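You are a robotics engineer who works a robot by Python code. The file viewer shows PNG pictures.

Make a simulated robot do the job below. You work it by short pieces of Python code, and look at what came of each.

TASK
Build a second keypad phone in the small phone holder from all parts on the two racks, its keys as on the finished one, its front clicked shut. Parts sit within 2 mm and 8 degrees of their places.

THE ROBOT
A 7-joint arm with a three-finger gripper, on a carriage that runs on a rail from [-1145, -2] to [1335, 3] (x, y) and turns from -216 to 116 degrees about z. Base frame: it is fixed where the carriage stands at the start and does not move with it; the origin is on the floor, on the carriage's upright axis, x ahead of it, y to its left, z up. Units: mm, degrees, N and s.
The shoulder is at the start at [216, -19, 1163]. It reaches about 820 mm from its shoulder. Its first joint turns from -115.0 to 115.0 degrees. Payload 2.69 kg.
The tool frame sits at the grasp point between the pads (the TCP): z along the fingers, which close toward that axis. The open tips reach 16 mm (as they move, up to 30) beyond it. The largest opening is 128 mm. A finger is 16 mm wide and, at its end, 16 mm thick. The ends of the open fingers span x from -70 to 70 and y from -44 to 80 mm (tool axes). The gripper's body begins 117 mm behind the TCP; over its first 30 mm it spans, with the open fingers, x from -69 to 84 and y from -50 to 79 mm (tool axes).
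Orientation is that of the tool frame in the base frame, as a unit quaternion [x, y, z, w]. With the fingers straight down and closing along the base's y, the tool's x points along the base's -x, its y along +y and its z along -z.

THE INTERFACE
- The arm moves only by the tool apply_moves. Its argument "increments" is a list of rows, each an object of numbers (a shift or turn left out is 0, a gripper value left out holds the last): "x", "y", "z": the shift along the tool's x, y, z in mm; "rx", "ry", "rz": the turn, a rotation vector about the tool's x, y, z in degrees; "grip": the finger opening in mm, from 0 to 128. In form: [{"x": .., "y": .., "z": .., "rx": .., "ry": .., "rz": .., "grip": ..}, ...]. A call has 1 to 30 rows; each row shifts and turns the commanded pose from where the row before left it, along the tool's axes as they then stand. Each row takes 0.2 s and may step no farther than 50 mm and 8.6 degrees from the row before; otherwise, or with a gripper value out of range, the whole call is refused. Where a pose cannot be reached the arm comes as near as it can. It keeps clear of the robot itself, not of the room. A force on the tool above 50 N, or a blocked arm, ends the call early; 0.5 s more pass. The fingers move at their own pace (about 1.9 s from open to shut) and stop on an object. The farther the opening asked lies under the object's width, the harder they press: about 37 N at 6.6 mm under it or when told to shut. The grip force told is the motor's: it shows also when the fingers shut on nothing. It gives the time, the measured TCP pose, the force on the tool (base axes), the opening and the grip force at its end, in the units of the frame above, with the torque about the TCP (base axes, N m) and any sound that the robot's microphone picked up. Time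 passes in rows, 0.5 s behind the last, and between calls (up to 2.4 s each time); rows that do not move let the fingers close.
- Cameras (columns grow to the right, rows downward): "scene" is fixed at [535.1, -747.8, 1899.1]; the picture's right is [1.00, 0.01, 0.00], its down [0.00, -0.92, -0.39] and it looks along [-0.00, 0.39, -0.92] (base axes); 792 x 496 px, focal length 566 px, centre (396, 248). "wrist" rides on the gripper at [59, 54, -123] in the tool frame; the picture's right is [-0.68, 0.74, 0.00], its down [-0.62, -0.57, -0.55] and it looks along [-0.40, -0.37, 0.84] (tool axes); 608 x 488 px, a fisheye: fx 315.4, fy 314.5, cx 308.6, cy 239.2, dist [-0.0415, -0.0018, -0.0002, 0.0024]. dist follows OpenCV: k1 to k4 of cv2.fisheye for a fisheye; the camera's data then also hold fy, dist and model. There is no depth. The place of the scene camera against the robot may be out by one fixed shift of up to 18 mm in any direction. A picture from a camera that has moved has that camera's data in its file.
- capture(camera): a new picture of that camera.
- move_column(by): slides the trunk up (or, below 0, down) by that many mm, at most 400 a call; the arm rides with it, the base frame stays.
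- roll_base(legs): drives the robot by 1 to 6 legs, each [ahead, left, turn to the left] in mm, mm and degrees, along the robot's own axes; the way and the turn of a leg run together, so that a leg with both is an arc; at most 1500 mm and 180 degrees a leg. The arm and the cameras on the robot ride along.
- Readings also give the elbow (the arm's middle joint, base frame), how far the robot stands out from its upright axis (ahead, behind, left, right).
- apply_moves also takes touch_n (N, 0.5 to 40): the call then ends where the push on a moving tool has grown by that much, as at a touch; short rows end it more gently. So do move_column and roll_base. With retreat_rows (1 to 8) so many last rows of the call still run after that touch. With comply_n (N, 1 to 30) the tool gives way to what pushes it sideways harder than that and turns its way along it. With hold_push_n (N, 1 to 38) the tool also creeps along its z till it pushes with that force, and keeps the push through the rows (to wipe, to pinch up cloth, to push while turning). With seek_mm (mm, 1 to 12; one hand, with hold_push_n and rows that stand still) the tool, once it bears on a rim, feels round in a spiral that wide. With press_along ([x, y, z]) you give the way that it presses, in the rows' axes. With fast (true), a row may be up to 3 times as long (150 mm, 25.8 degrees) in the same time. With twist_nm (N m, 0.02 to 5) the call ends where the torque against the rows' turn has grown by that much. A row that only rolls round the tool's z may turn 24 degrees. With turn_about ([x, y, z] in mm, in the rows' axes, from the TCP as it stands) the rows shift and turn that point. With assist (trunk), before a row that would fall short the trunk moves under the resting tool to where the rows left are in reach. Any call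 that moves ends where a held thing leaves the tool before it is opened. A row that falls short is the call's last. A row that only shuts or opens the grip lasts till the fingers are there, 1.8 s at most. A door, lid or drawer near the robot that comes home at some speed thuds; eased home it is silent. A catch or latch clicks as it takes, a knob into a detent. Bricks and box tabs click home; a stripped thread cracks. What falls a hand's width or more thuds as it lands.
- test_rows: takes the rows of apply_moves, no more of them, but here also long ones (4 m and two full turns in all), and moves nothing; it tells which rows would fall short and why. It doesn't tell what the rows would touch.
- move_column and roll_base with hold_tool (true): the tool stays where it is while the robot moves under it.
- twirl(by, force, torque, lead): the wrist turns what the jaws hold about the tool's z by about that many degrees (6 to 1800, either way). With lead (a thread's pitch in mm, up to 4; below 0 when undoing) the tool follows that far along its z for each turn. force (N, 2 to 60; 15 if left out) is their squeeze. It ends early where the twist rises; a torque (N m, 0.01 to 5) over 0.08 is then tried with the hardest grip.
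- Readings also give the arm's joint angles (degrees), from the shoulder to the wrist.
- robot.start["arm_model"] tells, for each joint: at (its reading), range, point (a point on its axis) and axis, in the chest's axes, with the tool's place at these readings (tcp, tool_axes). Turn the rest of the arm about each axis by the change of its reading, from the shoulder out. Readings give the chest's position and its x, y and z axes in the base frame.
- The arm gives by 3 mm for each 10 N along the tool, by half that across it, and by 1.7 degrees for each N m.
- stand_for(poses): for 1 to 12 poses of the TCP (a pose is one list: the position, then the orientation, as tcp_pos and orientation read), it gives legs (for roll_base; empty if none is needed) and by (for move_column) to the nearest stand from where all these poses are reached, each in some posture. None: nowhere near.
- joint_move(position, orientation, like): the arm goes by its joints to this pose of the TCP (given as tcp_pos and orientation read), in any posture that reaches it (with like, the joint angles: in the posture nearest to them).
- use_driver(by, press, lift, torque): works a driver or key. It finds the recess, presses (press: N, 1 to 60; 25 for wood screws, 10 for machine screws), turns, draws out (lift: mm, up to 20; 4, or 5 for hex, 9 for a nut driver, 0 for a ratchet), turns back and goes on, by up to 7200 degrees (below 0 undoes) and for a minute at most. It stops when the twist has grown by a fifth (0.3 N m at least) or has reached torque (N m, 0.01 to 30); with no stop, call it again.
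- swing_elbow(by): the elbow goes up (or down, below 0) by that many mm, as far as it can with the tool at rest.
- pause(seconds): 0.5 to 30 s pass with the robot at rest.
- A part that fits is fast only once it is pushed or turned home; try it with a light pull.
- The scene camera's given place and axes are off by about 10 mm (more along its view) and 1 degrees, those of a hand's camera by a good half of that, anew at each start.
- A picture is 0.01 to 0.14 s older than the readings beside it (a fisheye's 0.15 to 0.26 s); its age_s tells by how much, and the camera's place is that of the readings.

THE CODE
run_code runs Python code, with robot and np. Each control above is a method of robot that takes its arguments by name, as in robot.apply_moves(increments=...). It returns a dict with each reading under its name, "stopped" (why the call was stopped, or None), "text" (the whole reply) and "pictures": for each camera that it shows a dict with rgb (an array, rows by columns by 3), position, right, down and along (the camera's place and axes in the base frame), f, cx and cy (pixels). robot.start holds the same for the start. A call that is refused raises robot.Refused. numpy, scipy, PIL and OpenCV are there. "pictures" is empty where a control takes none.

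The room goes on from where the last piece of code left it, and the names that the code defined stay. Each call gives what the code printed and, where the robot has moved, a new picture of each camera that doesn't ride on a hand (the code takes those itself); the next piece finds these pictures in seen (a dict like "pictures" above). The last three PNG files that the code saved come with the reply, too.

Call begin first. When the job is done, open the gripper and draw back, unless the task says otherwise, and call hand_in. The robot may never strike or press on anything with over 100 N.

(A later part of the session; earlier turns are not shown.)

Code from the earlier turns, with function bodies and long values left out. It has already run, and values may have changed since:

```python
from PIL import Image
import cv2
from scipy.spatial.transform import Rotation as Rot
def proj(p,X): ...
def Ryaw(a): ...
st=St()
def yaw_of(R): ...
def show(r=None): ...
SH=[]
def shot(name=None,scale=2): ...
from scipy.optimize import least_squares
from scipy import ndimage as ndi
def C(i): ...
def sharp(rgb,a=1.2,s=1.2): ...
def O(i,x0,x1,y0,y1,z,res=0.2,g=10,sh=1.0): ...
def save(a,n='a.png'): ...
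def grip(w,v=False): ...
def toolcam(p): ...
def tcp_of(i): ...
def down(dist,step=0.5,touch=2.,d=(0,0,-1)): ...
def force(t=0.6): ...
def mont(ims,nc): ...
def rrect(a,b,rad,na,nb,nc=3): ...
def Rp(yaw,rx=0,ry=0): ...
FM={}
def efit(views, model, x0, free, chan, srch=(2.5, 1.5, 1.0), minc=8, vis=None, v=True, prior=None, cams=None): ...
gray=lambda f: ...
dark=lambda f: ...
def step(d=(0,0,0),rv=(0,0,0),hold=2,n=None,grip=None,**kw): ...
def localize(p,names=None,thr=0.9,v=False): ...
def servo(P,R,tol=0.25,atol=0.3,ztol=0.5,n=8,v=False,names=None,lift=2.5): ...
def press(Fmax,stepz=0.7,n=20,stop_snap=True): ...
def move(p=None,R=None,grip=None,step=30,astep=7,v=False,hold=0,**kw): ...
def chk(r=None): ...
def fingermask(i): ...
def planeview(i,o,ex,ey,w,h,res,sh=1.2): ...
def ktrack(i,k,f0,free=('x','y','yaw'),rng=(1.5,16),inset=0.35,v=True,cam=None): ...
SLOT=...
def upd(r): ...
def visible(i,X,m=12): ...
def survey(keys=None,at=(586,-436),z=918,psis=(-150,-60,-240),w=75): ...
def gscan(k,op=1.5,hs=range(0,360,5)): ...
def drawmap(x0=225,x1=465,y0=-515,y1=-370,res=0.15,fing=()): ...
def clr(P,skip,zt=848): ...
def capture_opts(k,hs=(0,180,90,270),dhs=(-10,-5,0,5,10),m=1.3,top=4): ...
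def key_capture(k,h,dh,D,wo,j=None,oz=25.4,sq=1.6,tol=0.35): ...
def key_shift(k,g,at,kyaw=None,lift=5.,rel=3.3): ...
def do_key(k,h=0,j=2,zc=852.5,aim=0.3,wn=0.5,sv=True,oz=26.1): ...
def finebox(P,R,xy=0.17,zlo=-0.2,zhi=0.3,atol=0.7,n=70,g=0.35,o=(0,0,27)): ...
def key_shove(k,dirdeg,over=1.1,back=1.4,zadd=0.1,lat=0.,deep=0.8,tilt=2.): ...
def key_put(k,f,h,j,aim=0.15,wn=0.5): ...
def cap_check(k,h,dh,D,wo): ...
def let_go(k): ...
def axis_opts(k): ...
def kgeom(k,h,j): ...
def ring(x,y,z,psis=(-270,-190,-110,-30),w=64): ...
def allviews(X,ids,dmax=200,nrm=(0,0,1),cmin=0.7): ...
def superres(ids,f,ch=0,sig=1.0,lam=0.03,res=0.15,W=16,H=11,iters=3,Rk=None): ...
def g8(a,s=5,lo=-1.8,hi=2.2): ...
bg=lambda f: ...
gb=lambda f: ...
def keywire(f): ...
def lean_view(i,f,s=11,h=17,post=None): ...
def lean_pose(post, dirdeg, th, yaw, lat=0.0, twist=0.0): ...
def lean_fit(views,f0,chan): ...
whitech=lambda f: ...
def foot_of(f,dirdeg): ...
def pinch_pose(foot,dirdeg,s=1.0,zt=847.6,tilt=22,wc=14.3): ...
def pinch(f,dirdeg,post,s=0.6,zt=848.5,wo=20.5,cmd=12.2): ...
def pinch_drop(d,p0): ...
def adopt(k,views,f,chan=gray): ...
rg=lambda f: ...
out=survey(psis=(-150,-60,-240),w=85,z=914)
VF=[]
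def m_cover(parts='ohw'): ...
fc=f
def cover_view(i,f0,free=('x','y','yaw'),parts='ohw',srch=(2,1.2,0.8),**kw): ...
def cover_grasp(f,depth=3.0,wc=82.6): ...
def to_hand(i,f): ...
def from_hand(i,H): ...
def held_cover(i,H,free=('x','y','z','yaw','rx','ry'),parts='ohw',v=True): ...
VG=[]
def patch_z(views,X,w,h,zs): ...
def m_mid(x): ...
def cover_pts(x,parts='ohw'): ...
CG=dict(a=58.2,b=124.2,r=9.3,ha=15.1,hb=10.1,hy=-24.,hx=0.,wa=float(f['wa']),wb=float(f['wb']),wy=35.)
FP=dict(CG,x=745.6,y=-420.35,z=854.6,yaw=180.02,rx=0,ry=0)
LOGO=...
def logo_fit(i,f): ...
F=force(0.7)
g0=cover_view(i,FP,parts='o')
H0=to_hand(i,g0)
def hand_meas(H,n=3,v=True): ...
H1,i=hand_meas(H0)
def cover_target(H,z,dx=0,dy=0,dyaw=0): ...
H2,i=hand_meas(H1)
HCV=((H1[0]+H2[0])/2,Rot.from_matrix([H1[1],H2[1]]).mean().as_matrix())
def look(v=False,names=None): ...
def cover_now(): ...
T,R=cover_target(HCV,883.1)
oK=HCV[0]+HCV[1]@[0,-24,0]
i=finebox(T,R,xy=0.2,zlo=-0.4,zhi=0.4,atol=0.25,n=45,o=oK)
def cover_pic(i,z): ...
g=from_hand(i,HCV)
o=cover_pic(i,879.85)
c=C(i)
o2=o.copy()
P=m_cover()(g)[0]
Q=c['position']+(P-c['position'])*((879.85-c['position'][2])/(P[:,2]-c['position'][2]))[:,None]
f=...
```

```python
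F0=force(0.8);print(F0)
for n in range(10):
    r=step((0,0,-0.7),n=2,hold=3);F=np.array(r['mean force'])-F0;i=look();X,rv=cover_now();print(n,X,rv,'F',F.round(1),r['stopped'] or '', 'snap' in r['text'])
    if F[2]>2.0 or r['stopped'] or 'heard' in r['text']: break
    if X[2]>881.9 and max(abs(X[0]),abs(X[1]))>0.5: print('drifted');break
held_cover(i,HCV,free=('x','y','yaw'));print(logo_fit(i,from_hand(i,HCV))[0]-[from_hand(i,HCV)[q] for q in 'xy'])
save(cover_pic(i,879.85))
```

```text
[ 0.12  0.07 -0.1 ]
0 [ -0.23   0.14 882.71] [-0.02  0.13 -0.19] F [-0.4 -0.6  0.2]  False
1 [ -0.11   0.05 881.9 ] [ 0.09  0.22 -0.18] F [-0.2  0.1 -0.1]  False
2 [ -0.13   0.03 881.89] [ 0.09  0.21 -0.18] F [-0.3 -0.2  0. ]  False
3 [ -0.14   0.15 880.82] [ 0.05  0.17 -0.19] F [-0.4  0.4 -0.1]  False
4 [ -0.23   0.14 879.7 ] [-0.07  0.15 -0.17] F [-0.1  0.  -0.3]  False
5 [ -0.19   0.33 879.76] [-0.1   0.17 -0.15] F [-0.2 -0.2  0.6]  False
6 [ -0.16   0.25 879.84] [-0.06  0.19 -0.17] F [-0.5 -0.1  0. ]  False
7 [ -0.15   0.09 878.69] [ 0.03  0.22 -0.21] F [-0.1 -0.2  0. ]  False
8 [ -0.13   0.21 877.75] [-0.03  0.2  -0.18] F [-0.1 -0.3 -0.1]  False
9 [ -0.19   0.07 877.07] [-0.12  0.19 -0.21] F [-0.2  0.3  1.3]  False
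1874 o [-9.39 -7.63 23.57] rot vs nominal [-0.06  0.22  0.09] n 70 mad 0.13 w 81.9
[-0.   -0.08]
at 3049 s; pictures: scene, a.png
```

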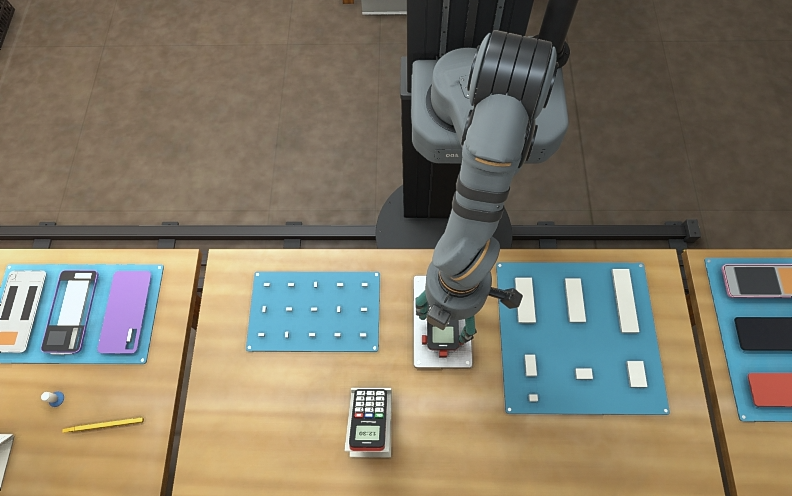

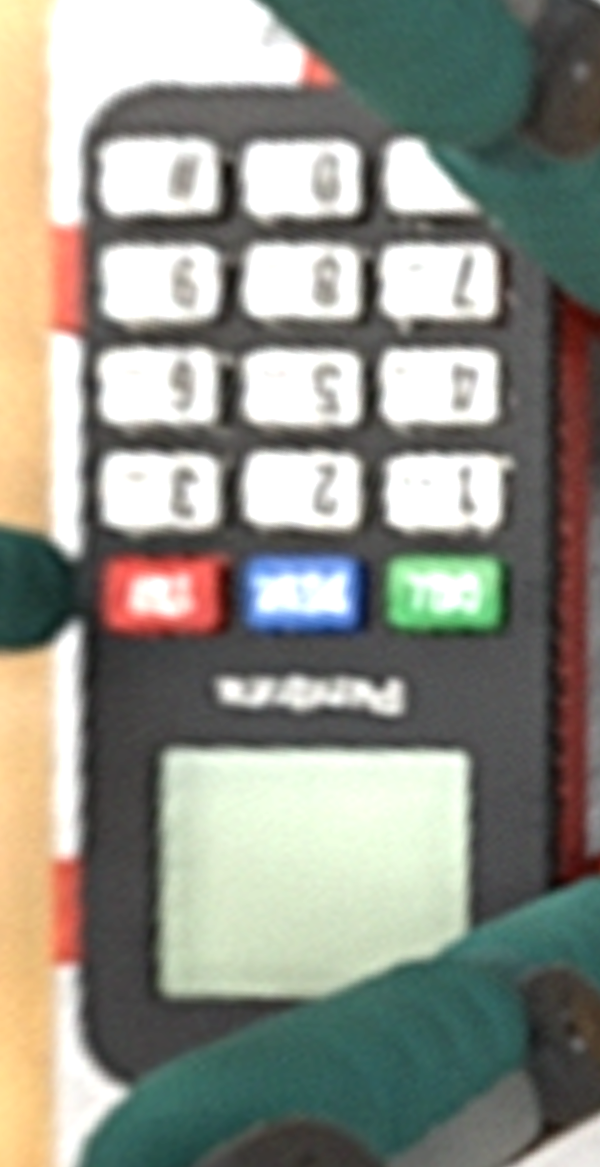

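```python
sn=press(8,stepz=0.6,n=10);i=look();print(sn,cover_now(),st.w,st.r['finger_force']);print(st.r['text'][-400:])
print(logo_fit(i,from_hand(i,HCV))[0]-[from_hand(i,HCV)[q] for q in 'xy'])
save(cover_pic(i,879.85))
```

```text
press 0 [ 0.24 -0.08  0.52] 900.4 [] 
  press 1 [ 0.45 -0.04  1.98] 901.2 [] 
  press 2 [-0.39 -0.29  1.98] 901.1 [] 
   *** heard: snap t 3051.8
  press 3 [ 0.61 -0.3   5.83] 901.2 ['heard: snap'] 
True (array([ -0.05,   0.04, 876.96]), array([-0.08,  0.27, -0.21])) 81.9 10.2
[-15.7, 31.6, 14.9, 133.1, -10.3, 36.9, 35.3]
elbow: [646.2, -315.8, 1357.8]
joints allow a turn about the tool's z of: [150.0, -230.0]
trunk travel left (down, up): [-708.0, 282.0]
robot x, y, heading: [627.2, -0.0, -90.4]
stands out: [532.0, 219.0, 914.0, 1988.0]
chest position: [632.7, 2.1, 1090.9]
chest axes: [[-0.0061, -1.0, 0.0004], [1.0, -0.0061, -0.0001], [0.0001, 0.0004, 1.0]]
heard: snap
[-0.03 -0.07]
at 3052 s; pictures: scene, a.png
```

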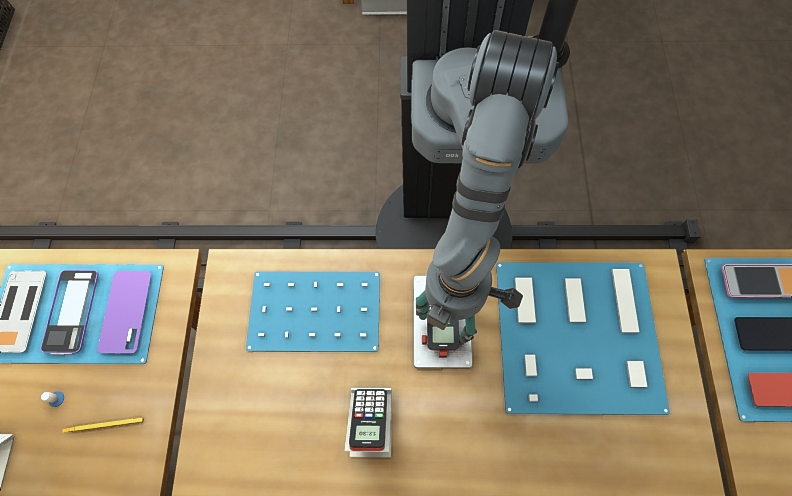

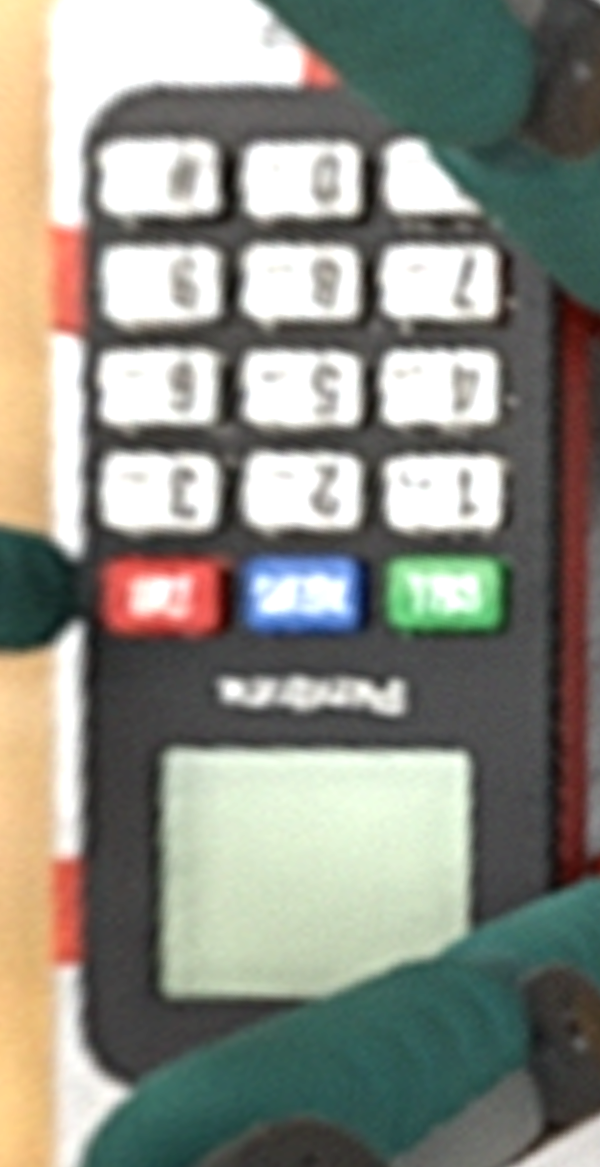

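```python
sn=press(10,stepz=0.6,n=4,stop_snap=False);i=look();print(sn,cover_now())
for n in range(16):
    r=step((0,0,0.5),hold=3);F=np.array(r['mean force'])-F0;i=look();X,rv=cover_now();d=logo_fit(i,from_hand(i,HCV))[0]-[from_hand(i,HCV)[q] for q in 'xy']
    print(n,X,'F',F.round(1),'slip',d.round(2),r['stopped'] or '')
    if F[2]<-1.8 or X[2]>878.3 or r['stopped']: break
```

```text
press 0 [ 0.64 -0.28  8.45] 901.1 [] 
  press 1 [2.24 0.01 8.77] 901.1 [] 
  press 2 [ 1.05 -0.22 11.03] 900.9 [] 
False (array([ -0.03,   0.08, 876.87]), array([-0.07,  0.47, -0.22]))
0 [  0.     0.1  876.85] F [ 0.4 -0.5  8.5] slip [-0.15 -0.07] 
1 [ -0.01   0.11 876.82] F [ 0.7 -0.5  8.7] slip [-0.16 -0.09] 
2 [ -0.     0.16 876.87] F [ 0.5 -1.9  5.9] slip [-0.15 -0.09] 
3 [  0.     0.1  876.84] F [ 0.5 -0.7  5.9] slip [-0.15 -0.09] 
4 [  0.02   0.13 876.85] F [ 0.6 -0.4  5.8] slip [-0.15 -0.09] 
5 [  0.01   0.09 876.81] F [-0.  -0.4  2.8] slip [-0.15 -0.09] 
6 [ -0.05   0.08 876.73] F [ 0.1 -0.3  0. ] slip [-0.15 -0.09] 
7 [ -0.02   0.09 876.79] F [-0.  -0.1 -0.1] slip [-0.16 -0.1 ] 
8 [ -0.     0.07 876.8 ] F [-0.1  0.4 -3.1] slip [-0.15 -0.09]
at 3062 s; pictures: scene
```

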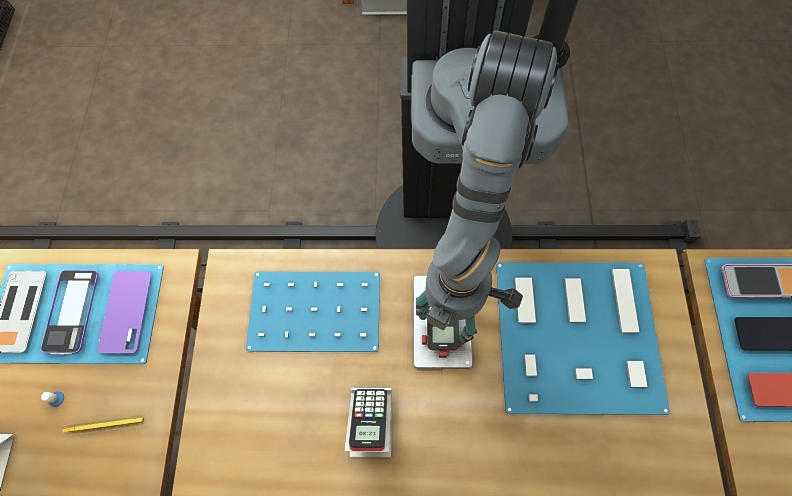

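```python
r=step((0,0,-0.7),hold=3);print(r['mean force'])
grip(92);force(0.5);st.mask_cover=False
step((0,0,16),n=5);chk()
out=survey(at=(586,-450),psis=(-150,-60,20,-240),w=110,z=920)
f=dict(CG,x=585.92,y=-460.27,z=877.1,yaw=180.12,rx=0,ry=0)
fo=efit(st.sv,m_cover('o'),f,['x','y','z','yaw','rx','ry'],dark,srch=(1.2,0.8),minc=6,vis=lambda d:d<-0.05)
zs=np.arange(875.5,879,0.05);print('logo',patch_z(st.sv,(585.9,-473.3),28,7,zs),'ear',patch_z([i for i in st.sv if visible(i,np.array([585.9,-516.2,877]),14)],(585.9,-516.2),20,6,zs))
save(mont([O(i,540,632,-540,-380,877.1,0.2,g=0) for i in st.sv],4))
```

```text
[0.57, 0.53, -0.71]
3     4 d [ 0.01 -0.08 -0.06] dyaw -1.6 ncc 0.86
1     4 d [ 0.15 -0.24 -0.09] dyaw -1.2 ncc 0.94
#     4 d [0.02 0.07 0.01] dyaw 0.4 ncc 0.92
6     4 d [-0.27 -0.07 -0.21] dyaw -0.0 ncc 0.75
*     4 d [0.07 0.15 0.04] dyaw -0.7 ncc 0.91
4     4 d [-0.21 -0.08 -0.02] dyaw 0.6 ncc 0.93
5     4 d [ 0.2  -0.23  0.05] dyaw -2.3 ncc 0.88
2     4 d [-0.05  0.09 -0.02] dyaw -0.2 ncc 0.89
8     4 d [ 0.1   0.05 -0.02] dyaw -1.6 ncc 0.91
0     4 d [0.33 0.04 0.02] dyaw 0.5 ncc 0.92
MENU  4 d [0.11 0.22 0.19] dyaw 1.0 ncc 0.96
CALL  4 d [0.31 0.22 0.2 ] dyaw 0.1 ncc 0.95
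9     4 d [ 0.16 -0.14 -0.11] dyaw 1.0 ncc 0.83
END   4 d [0.14 0.1  0.46] dyaw -0.3 ncc 0.93
7     4 d [-0.26 -0.11  0.02] dyaw -0.6 ncc 0.90
{'a': 58.2, 'b': 124.2, 'r': 9.3, 'ha': 15.1, 'hb': 10.1, 'hy': -24.0, 'hx': 0.0, 'wa': 38.35, 'wb': 31.02, 'wy': 35.0, 'x': 585.93, 'y': -460.37, 'z': 877.04, 'yaw': 179.72, 'rx': -0.03, 'ry': 0.05, '_n': 217.0, '_mad': 0.1}
logo (877.65, 0.955) ear (877.35, 0.985)
at 3083 s; pictures: scene, a.png
```

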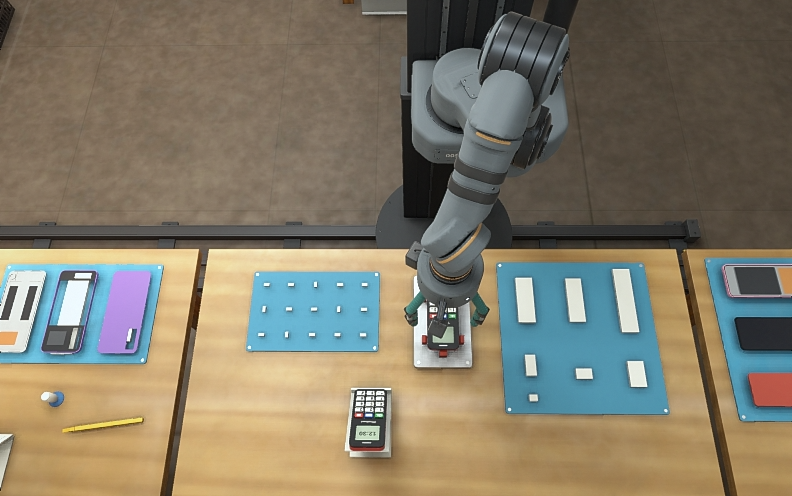

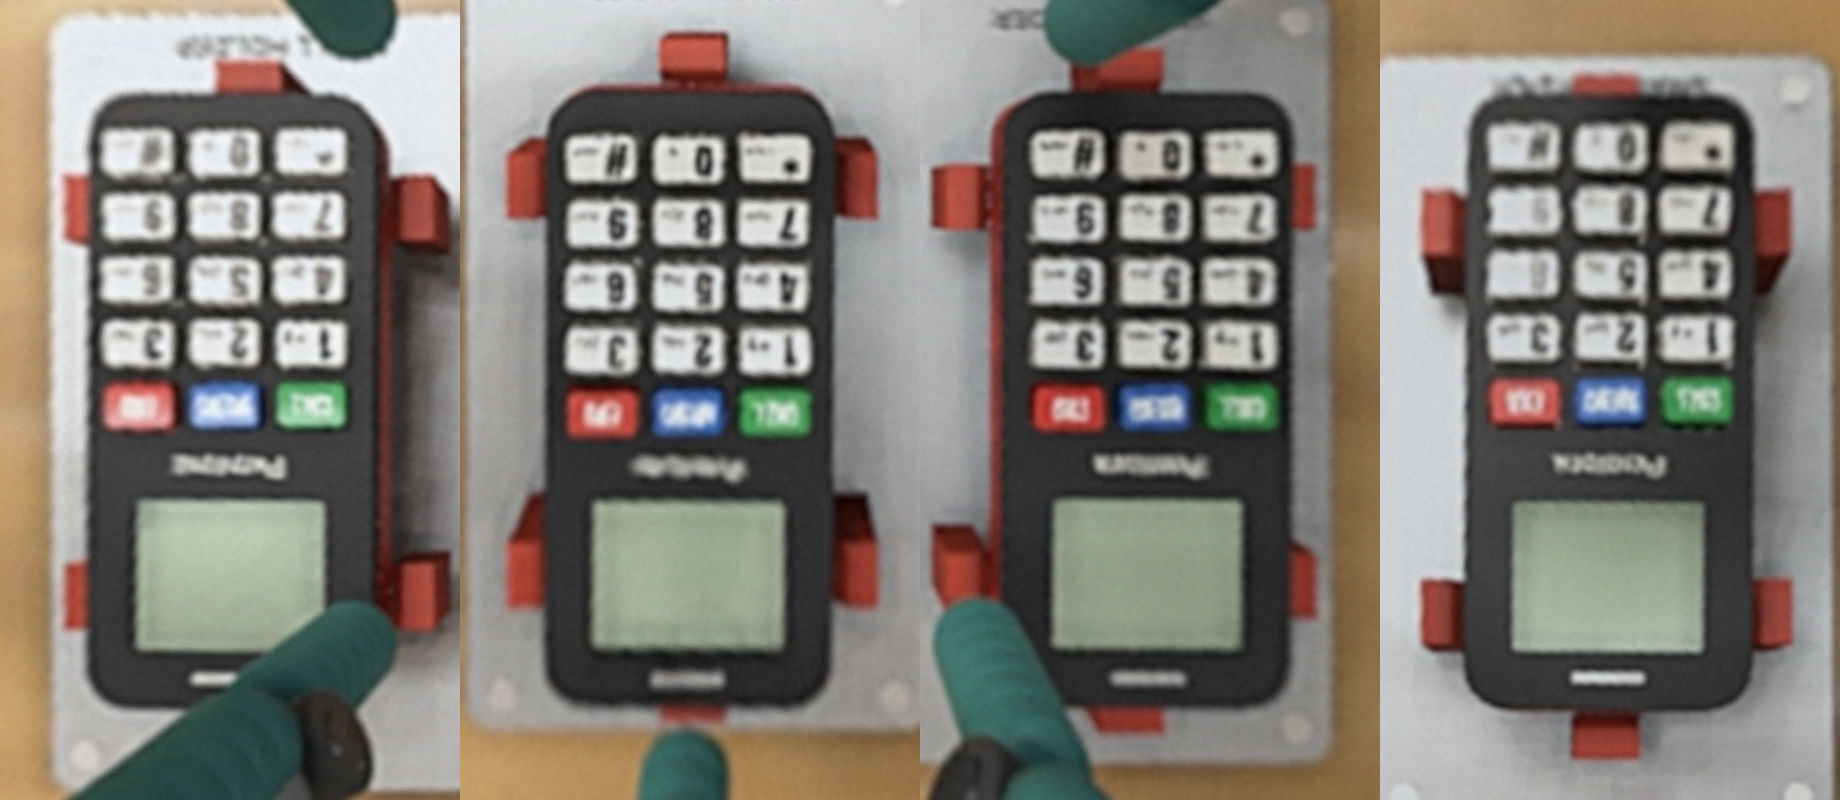

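```python
move((586,-450,935),step=10);chk()
move((700,-455,905),-150,step=20,hold=2);chk();force(0.5);i1=look()
move((700,-455,940),step=20);chk();move((640,-420,1020),-90,grip=110,step=25,hold=2);chk()
move((640,-330,1080),-90,step=25,hold=2);chk();force(2);show()
u=proj(C(i1),[600,-460,873.])[0].astype(int)
a=SH[i1]['rgb'][u[1]-50:u[1]+50,u[0]-120:u[0]+120];save(cv2.resize(np.clip(sharp(a,1.0)*1.4,0,255).astype(np.uint8),None,fx=6,fy=6,interpolation=cv2.INTER_CUBIC),'b.png')
s=robot.capture(camera='scene')['pictures']['scene']['rgb'];s0=robot.start['pictures']['scene']['rgb']
save(cv2.resize(np.vstack([s0[200:],s[200:]]),None,fx=2.2,fy=2.2,interpolation=cv2.INTER_CUBIC),'a.png')
```

```text
t 3094.9 p [ 639.6 -328.9 1082.2] yaw -90.0 z [-0.003, 0.0, -1.0] w 110.0 ff 0.0 F [-1.3, 0.2, -0.1] q [-40.4, 71.9, -18.9, 120.3, -28.1, 93.8, -59.9] stop None
   > mean force: [0.06, 0.1, 0.08]
at 3095 s; pictures: scene, b.png, a.png
```

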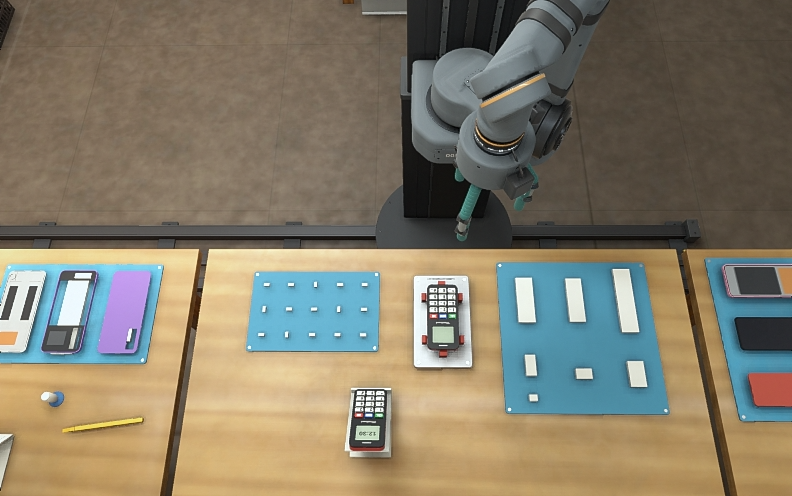

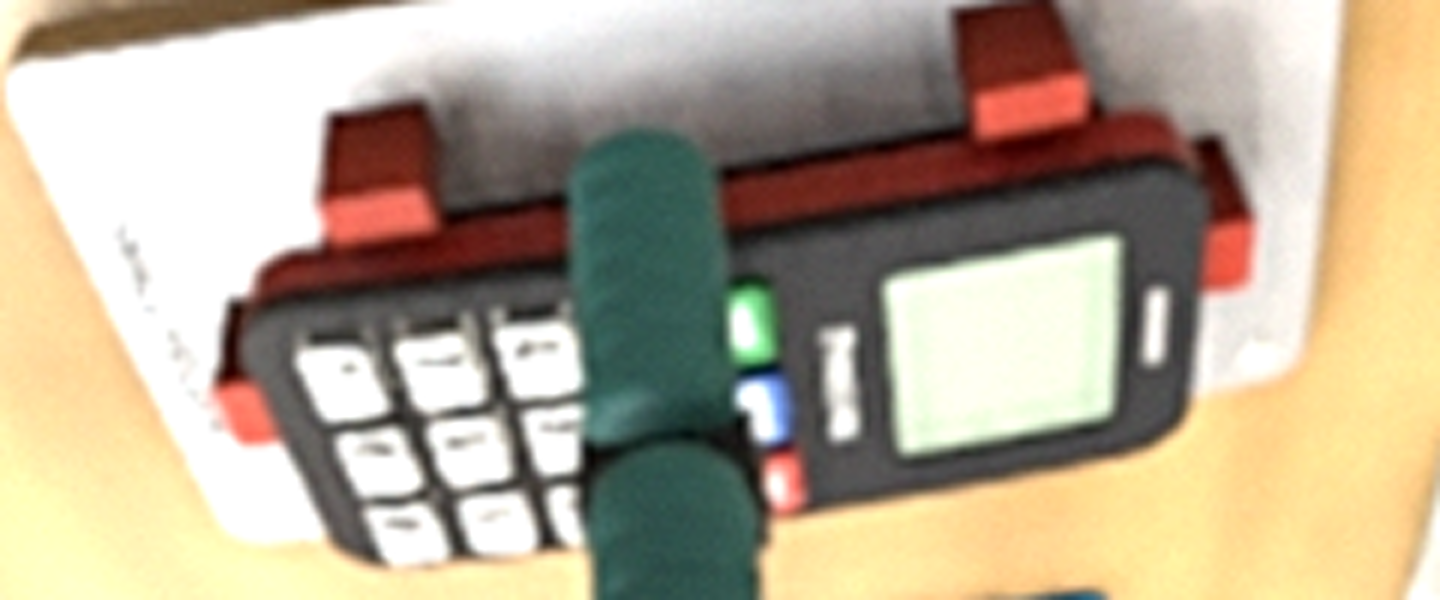

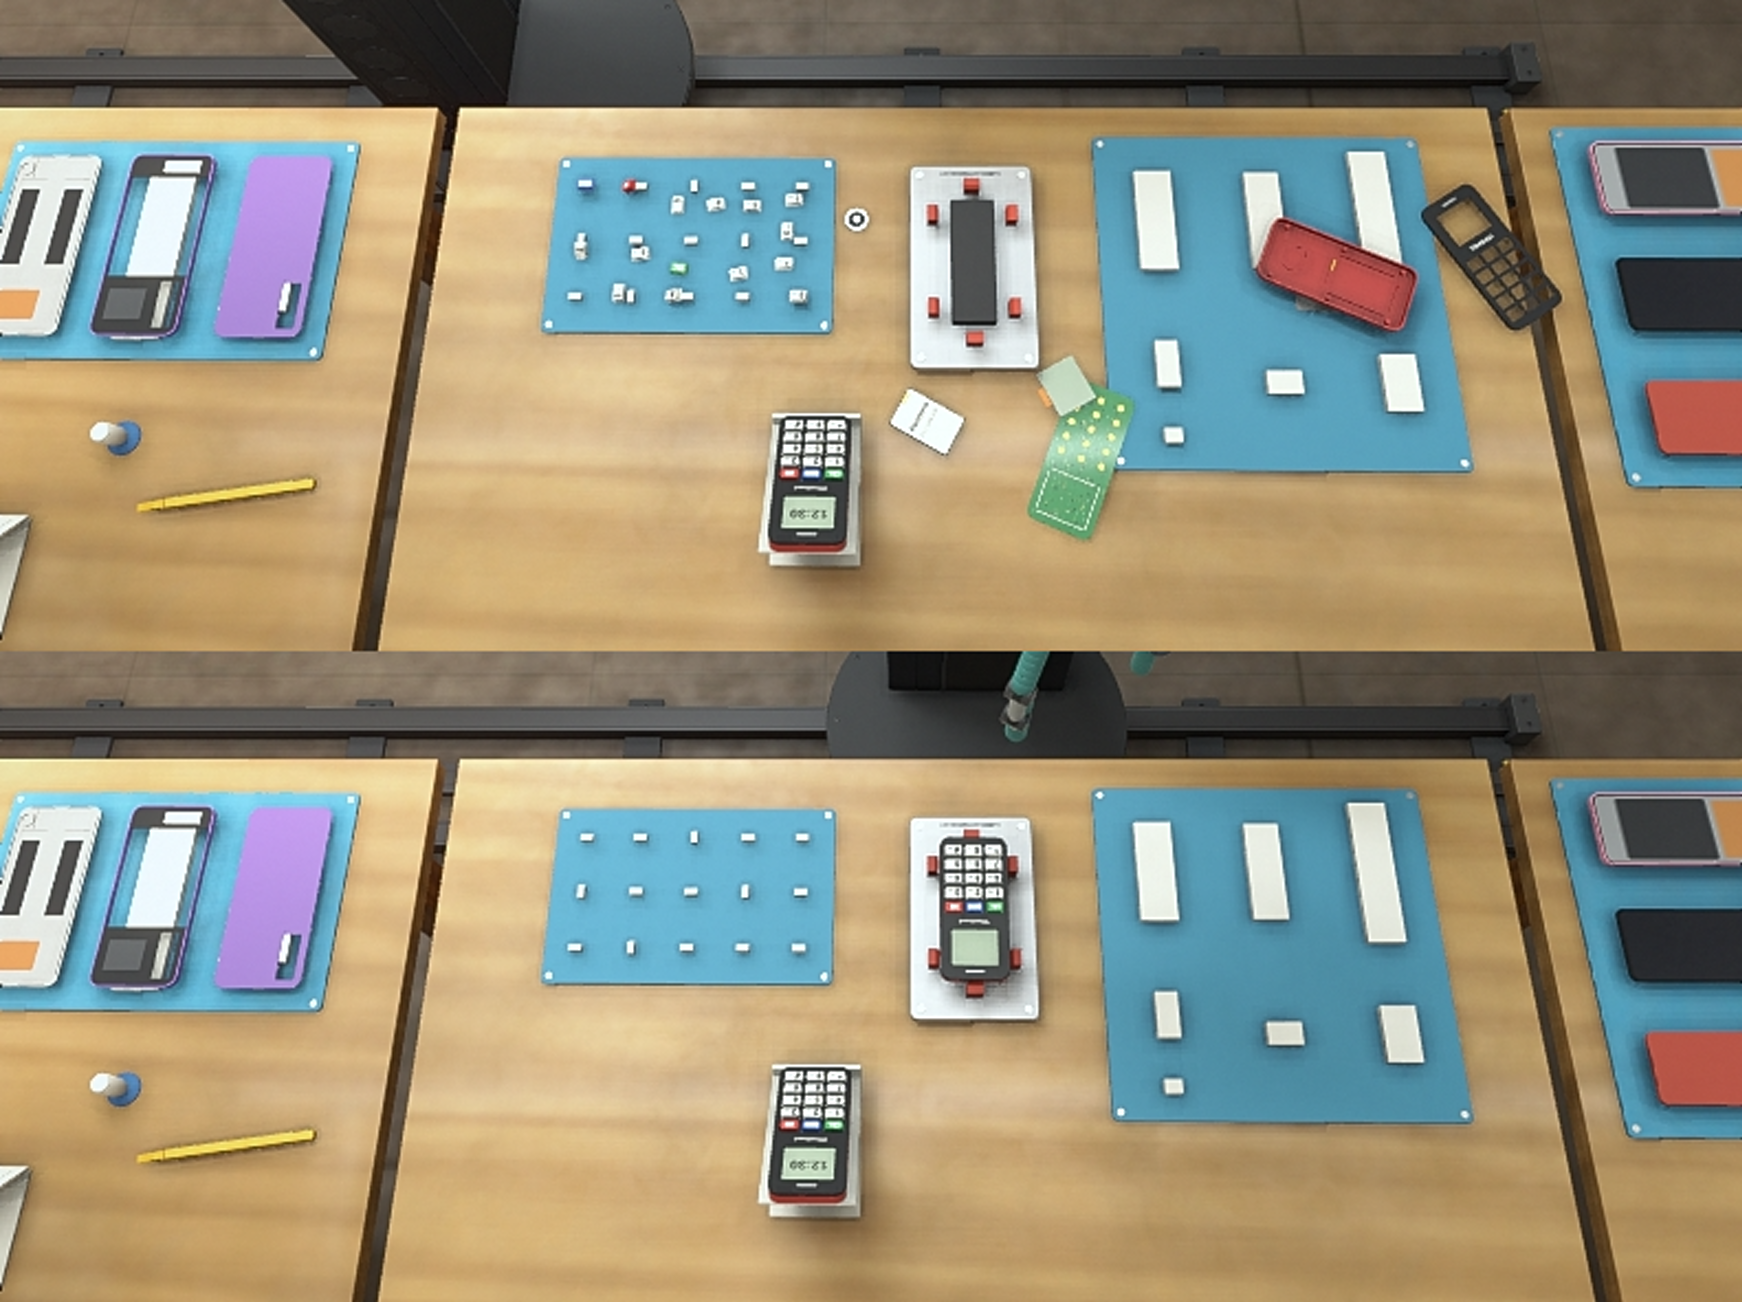

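Request:
hand_in()

```text
Handed in.
```

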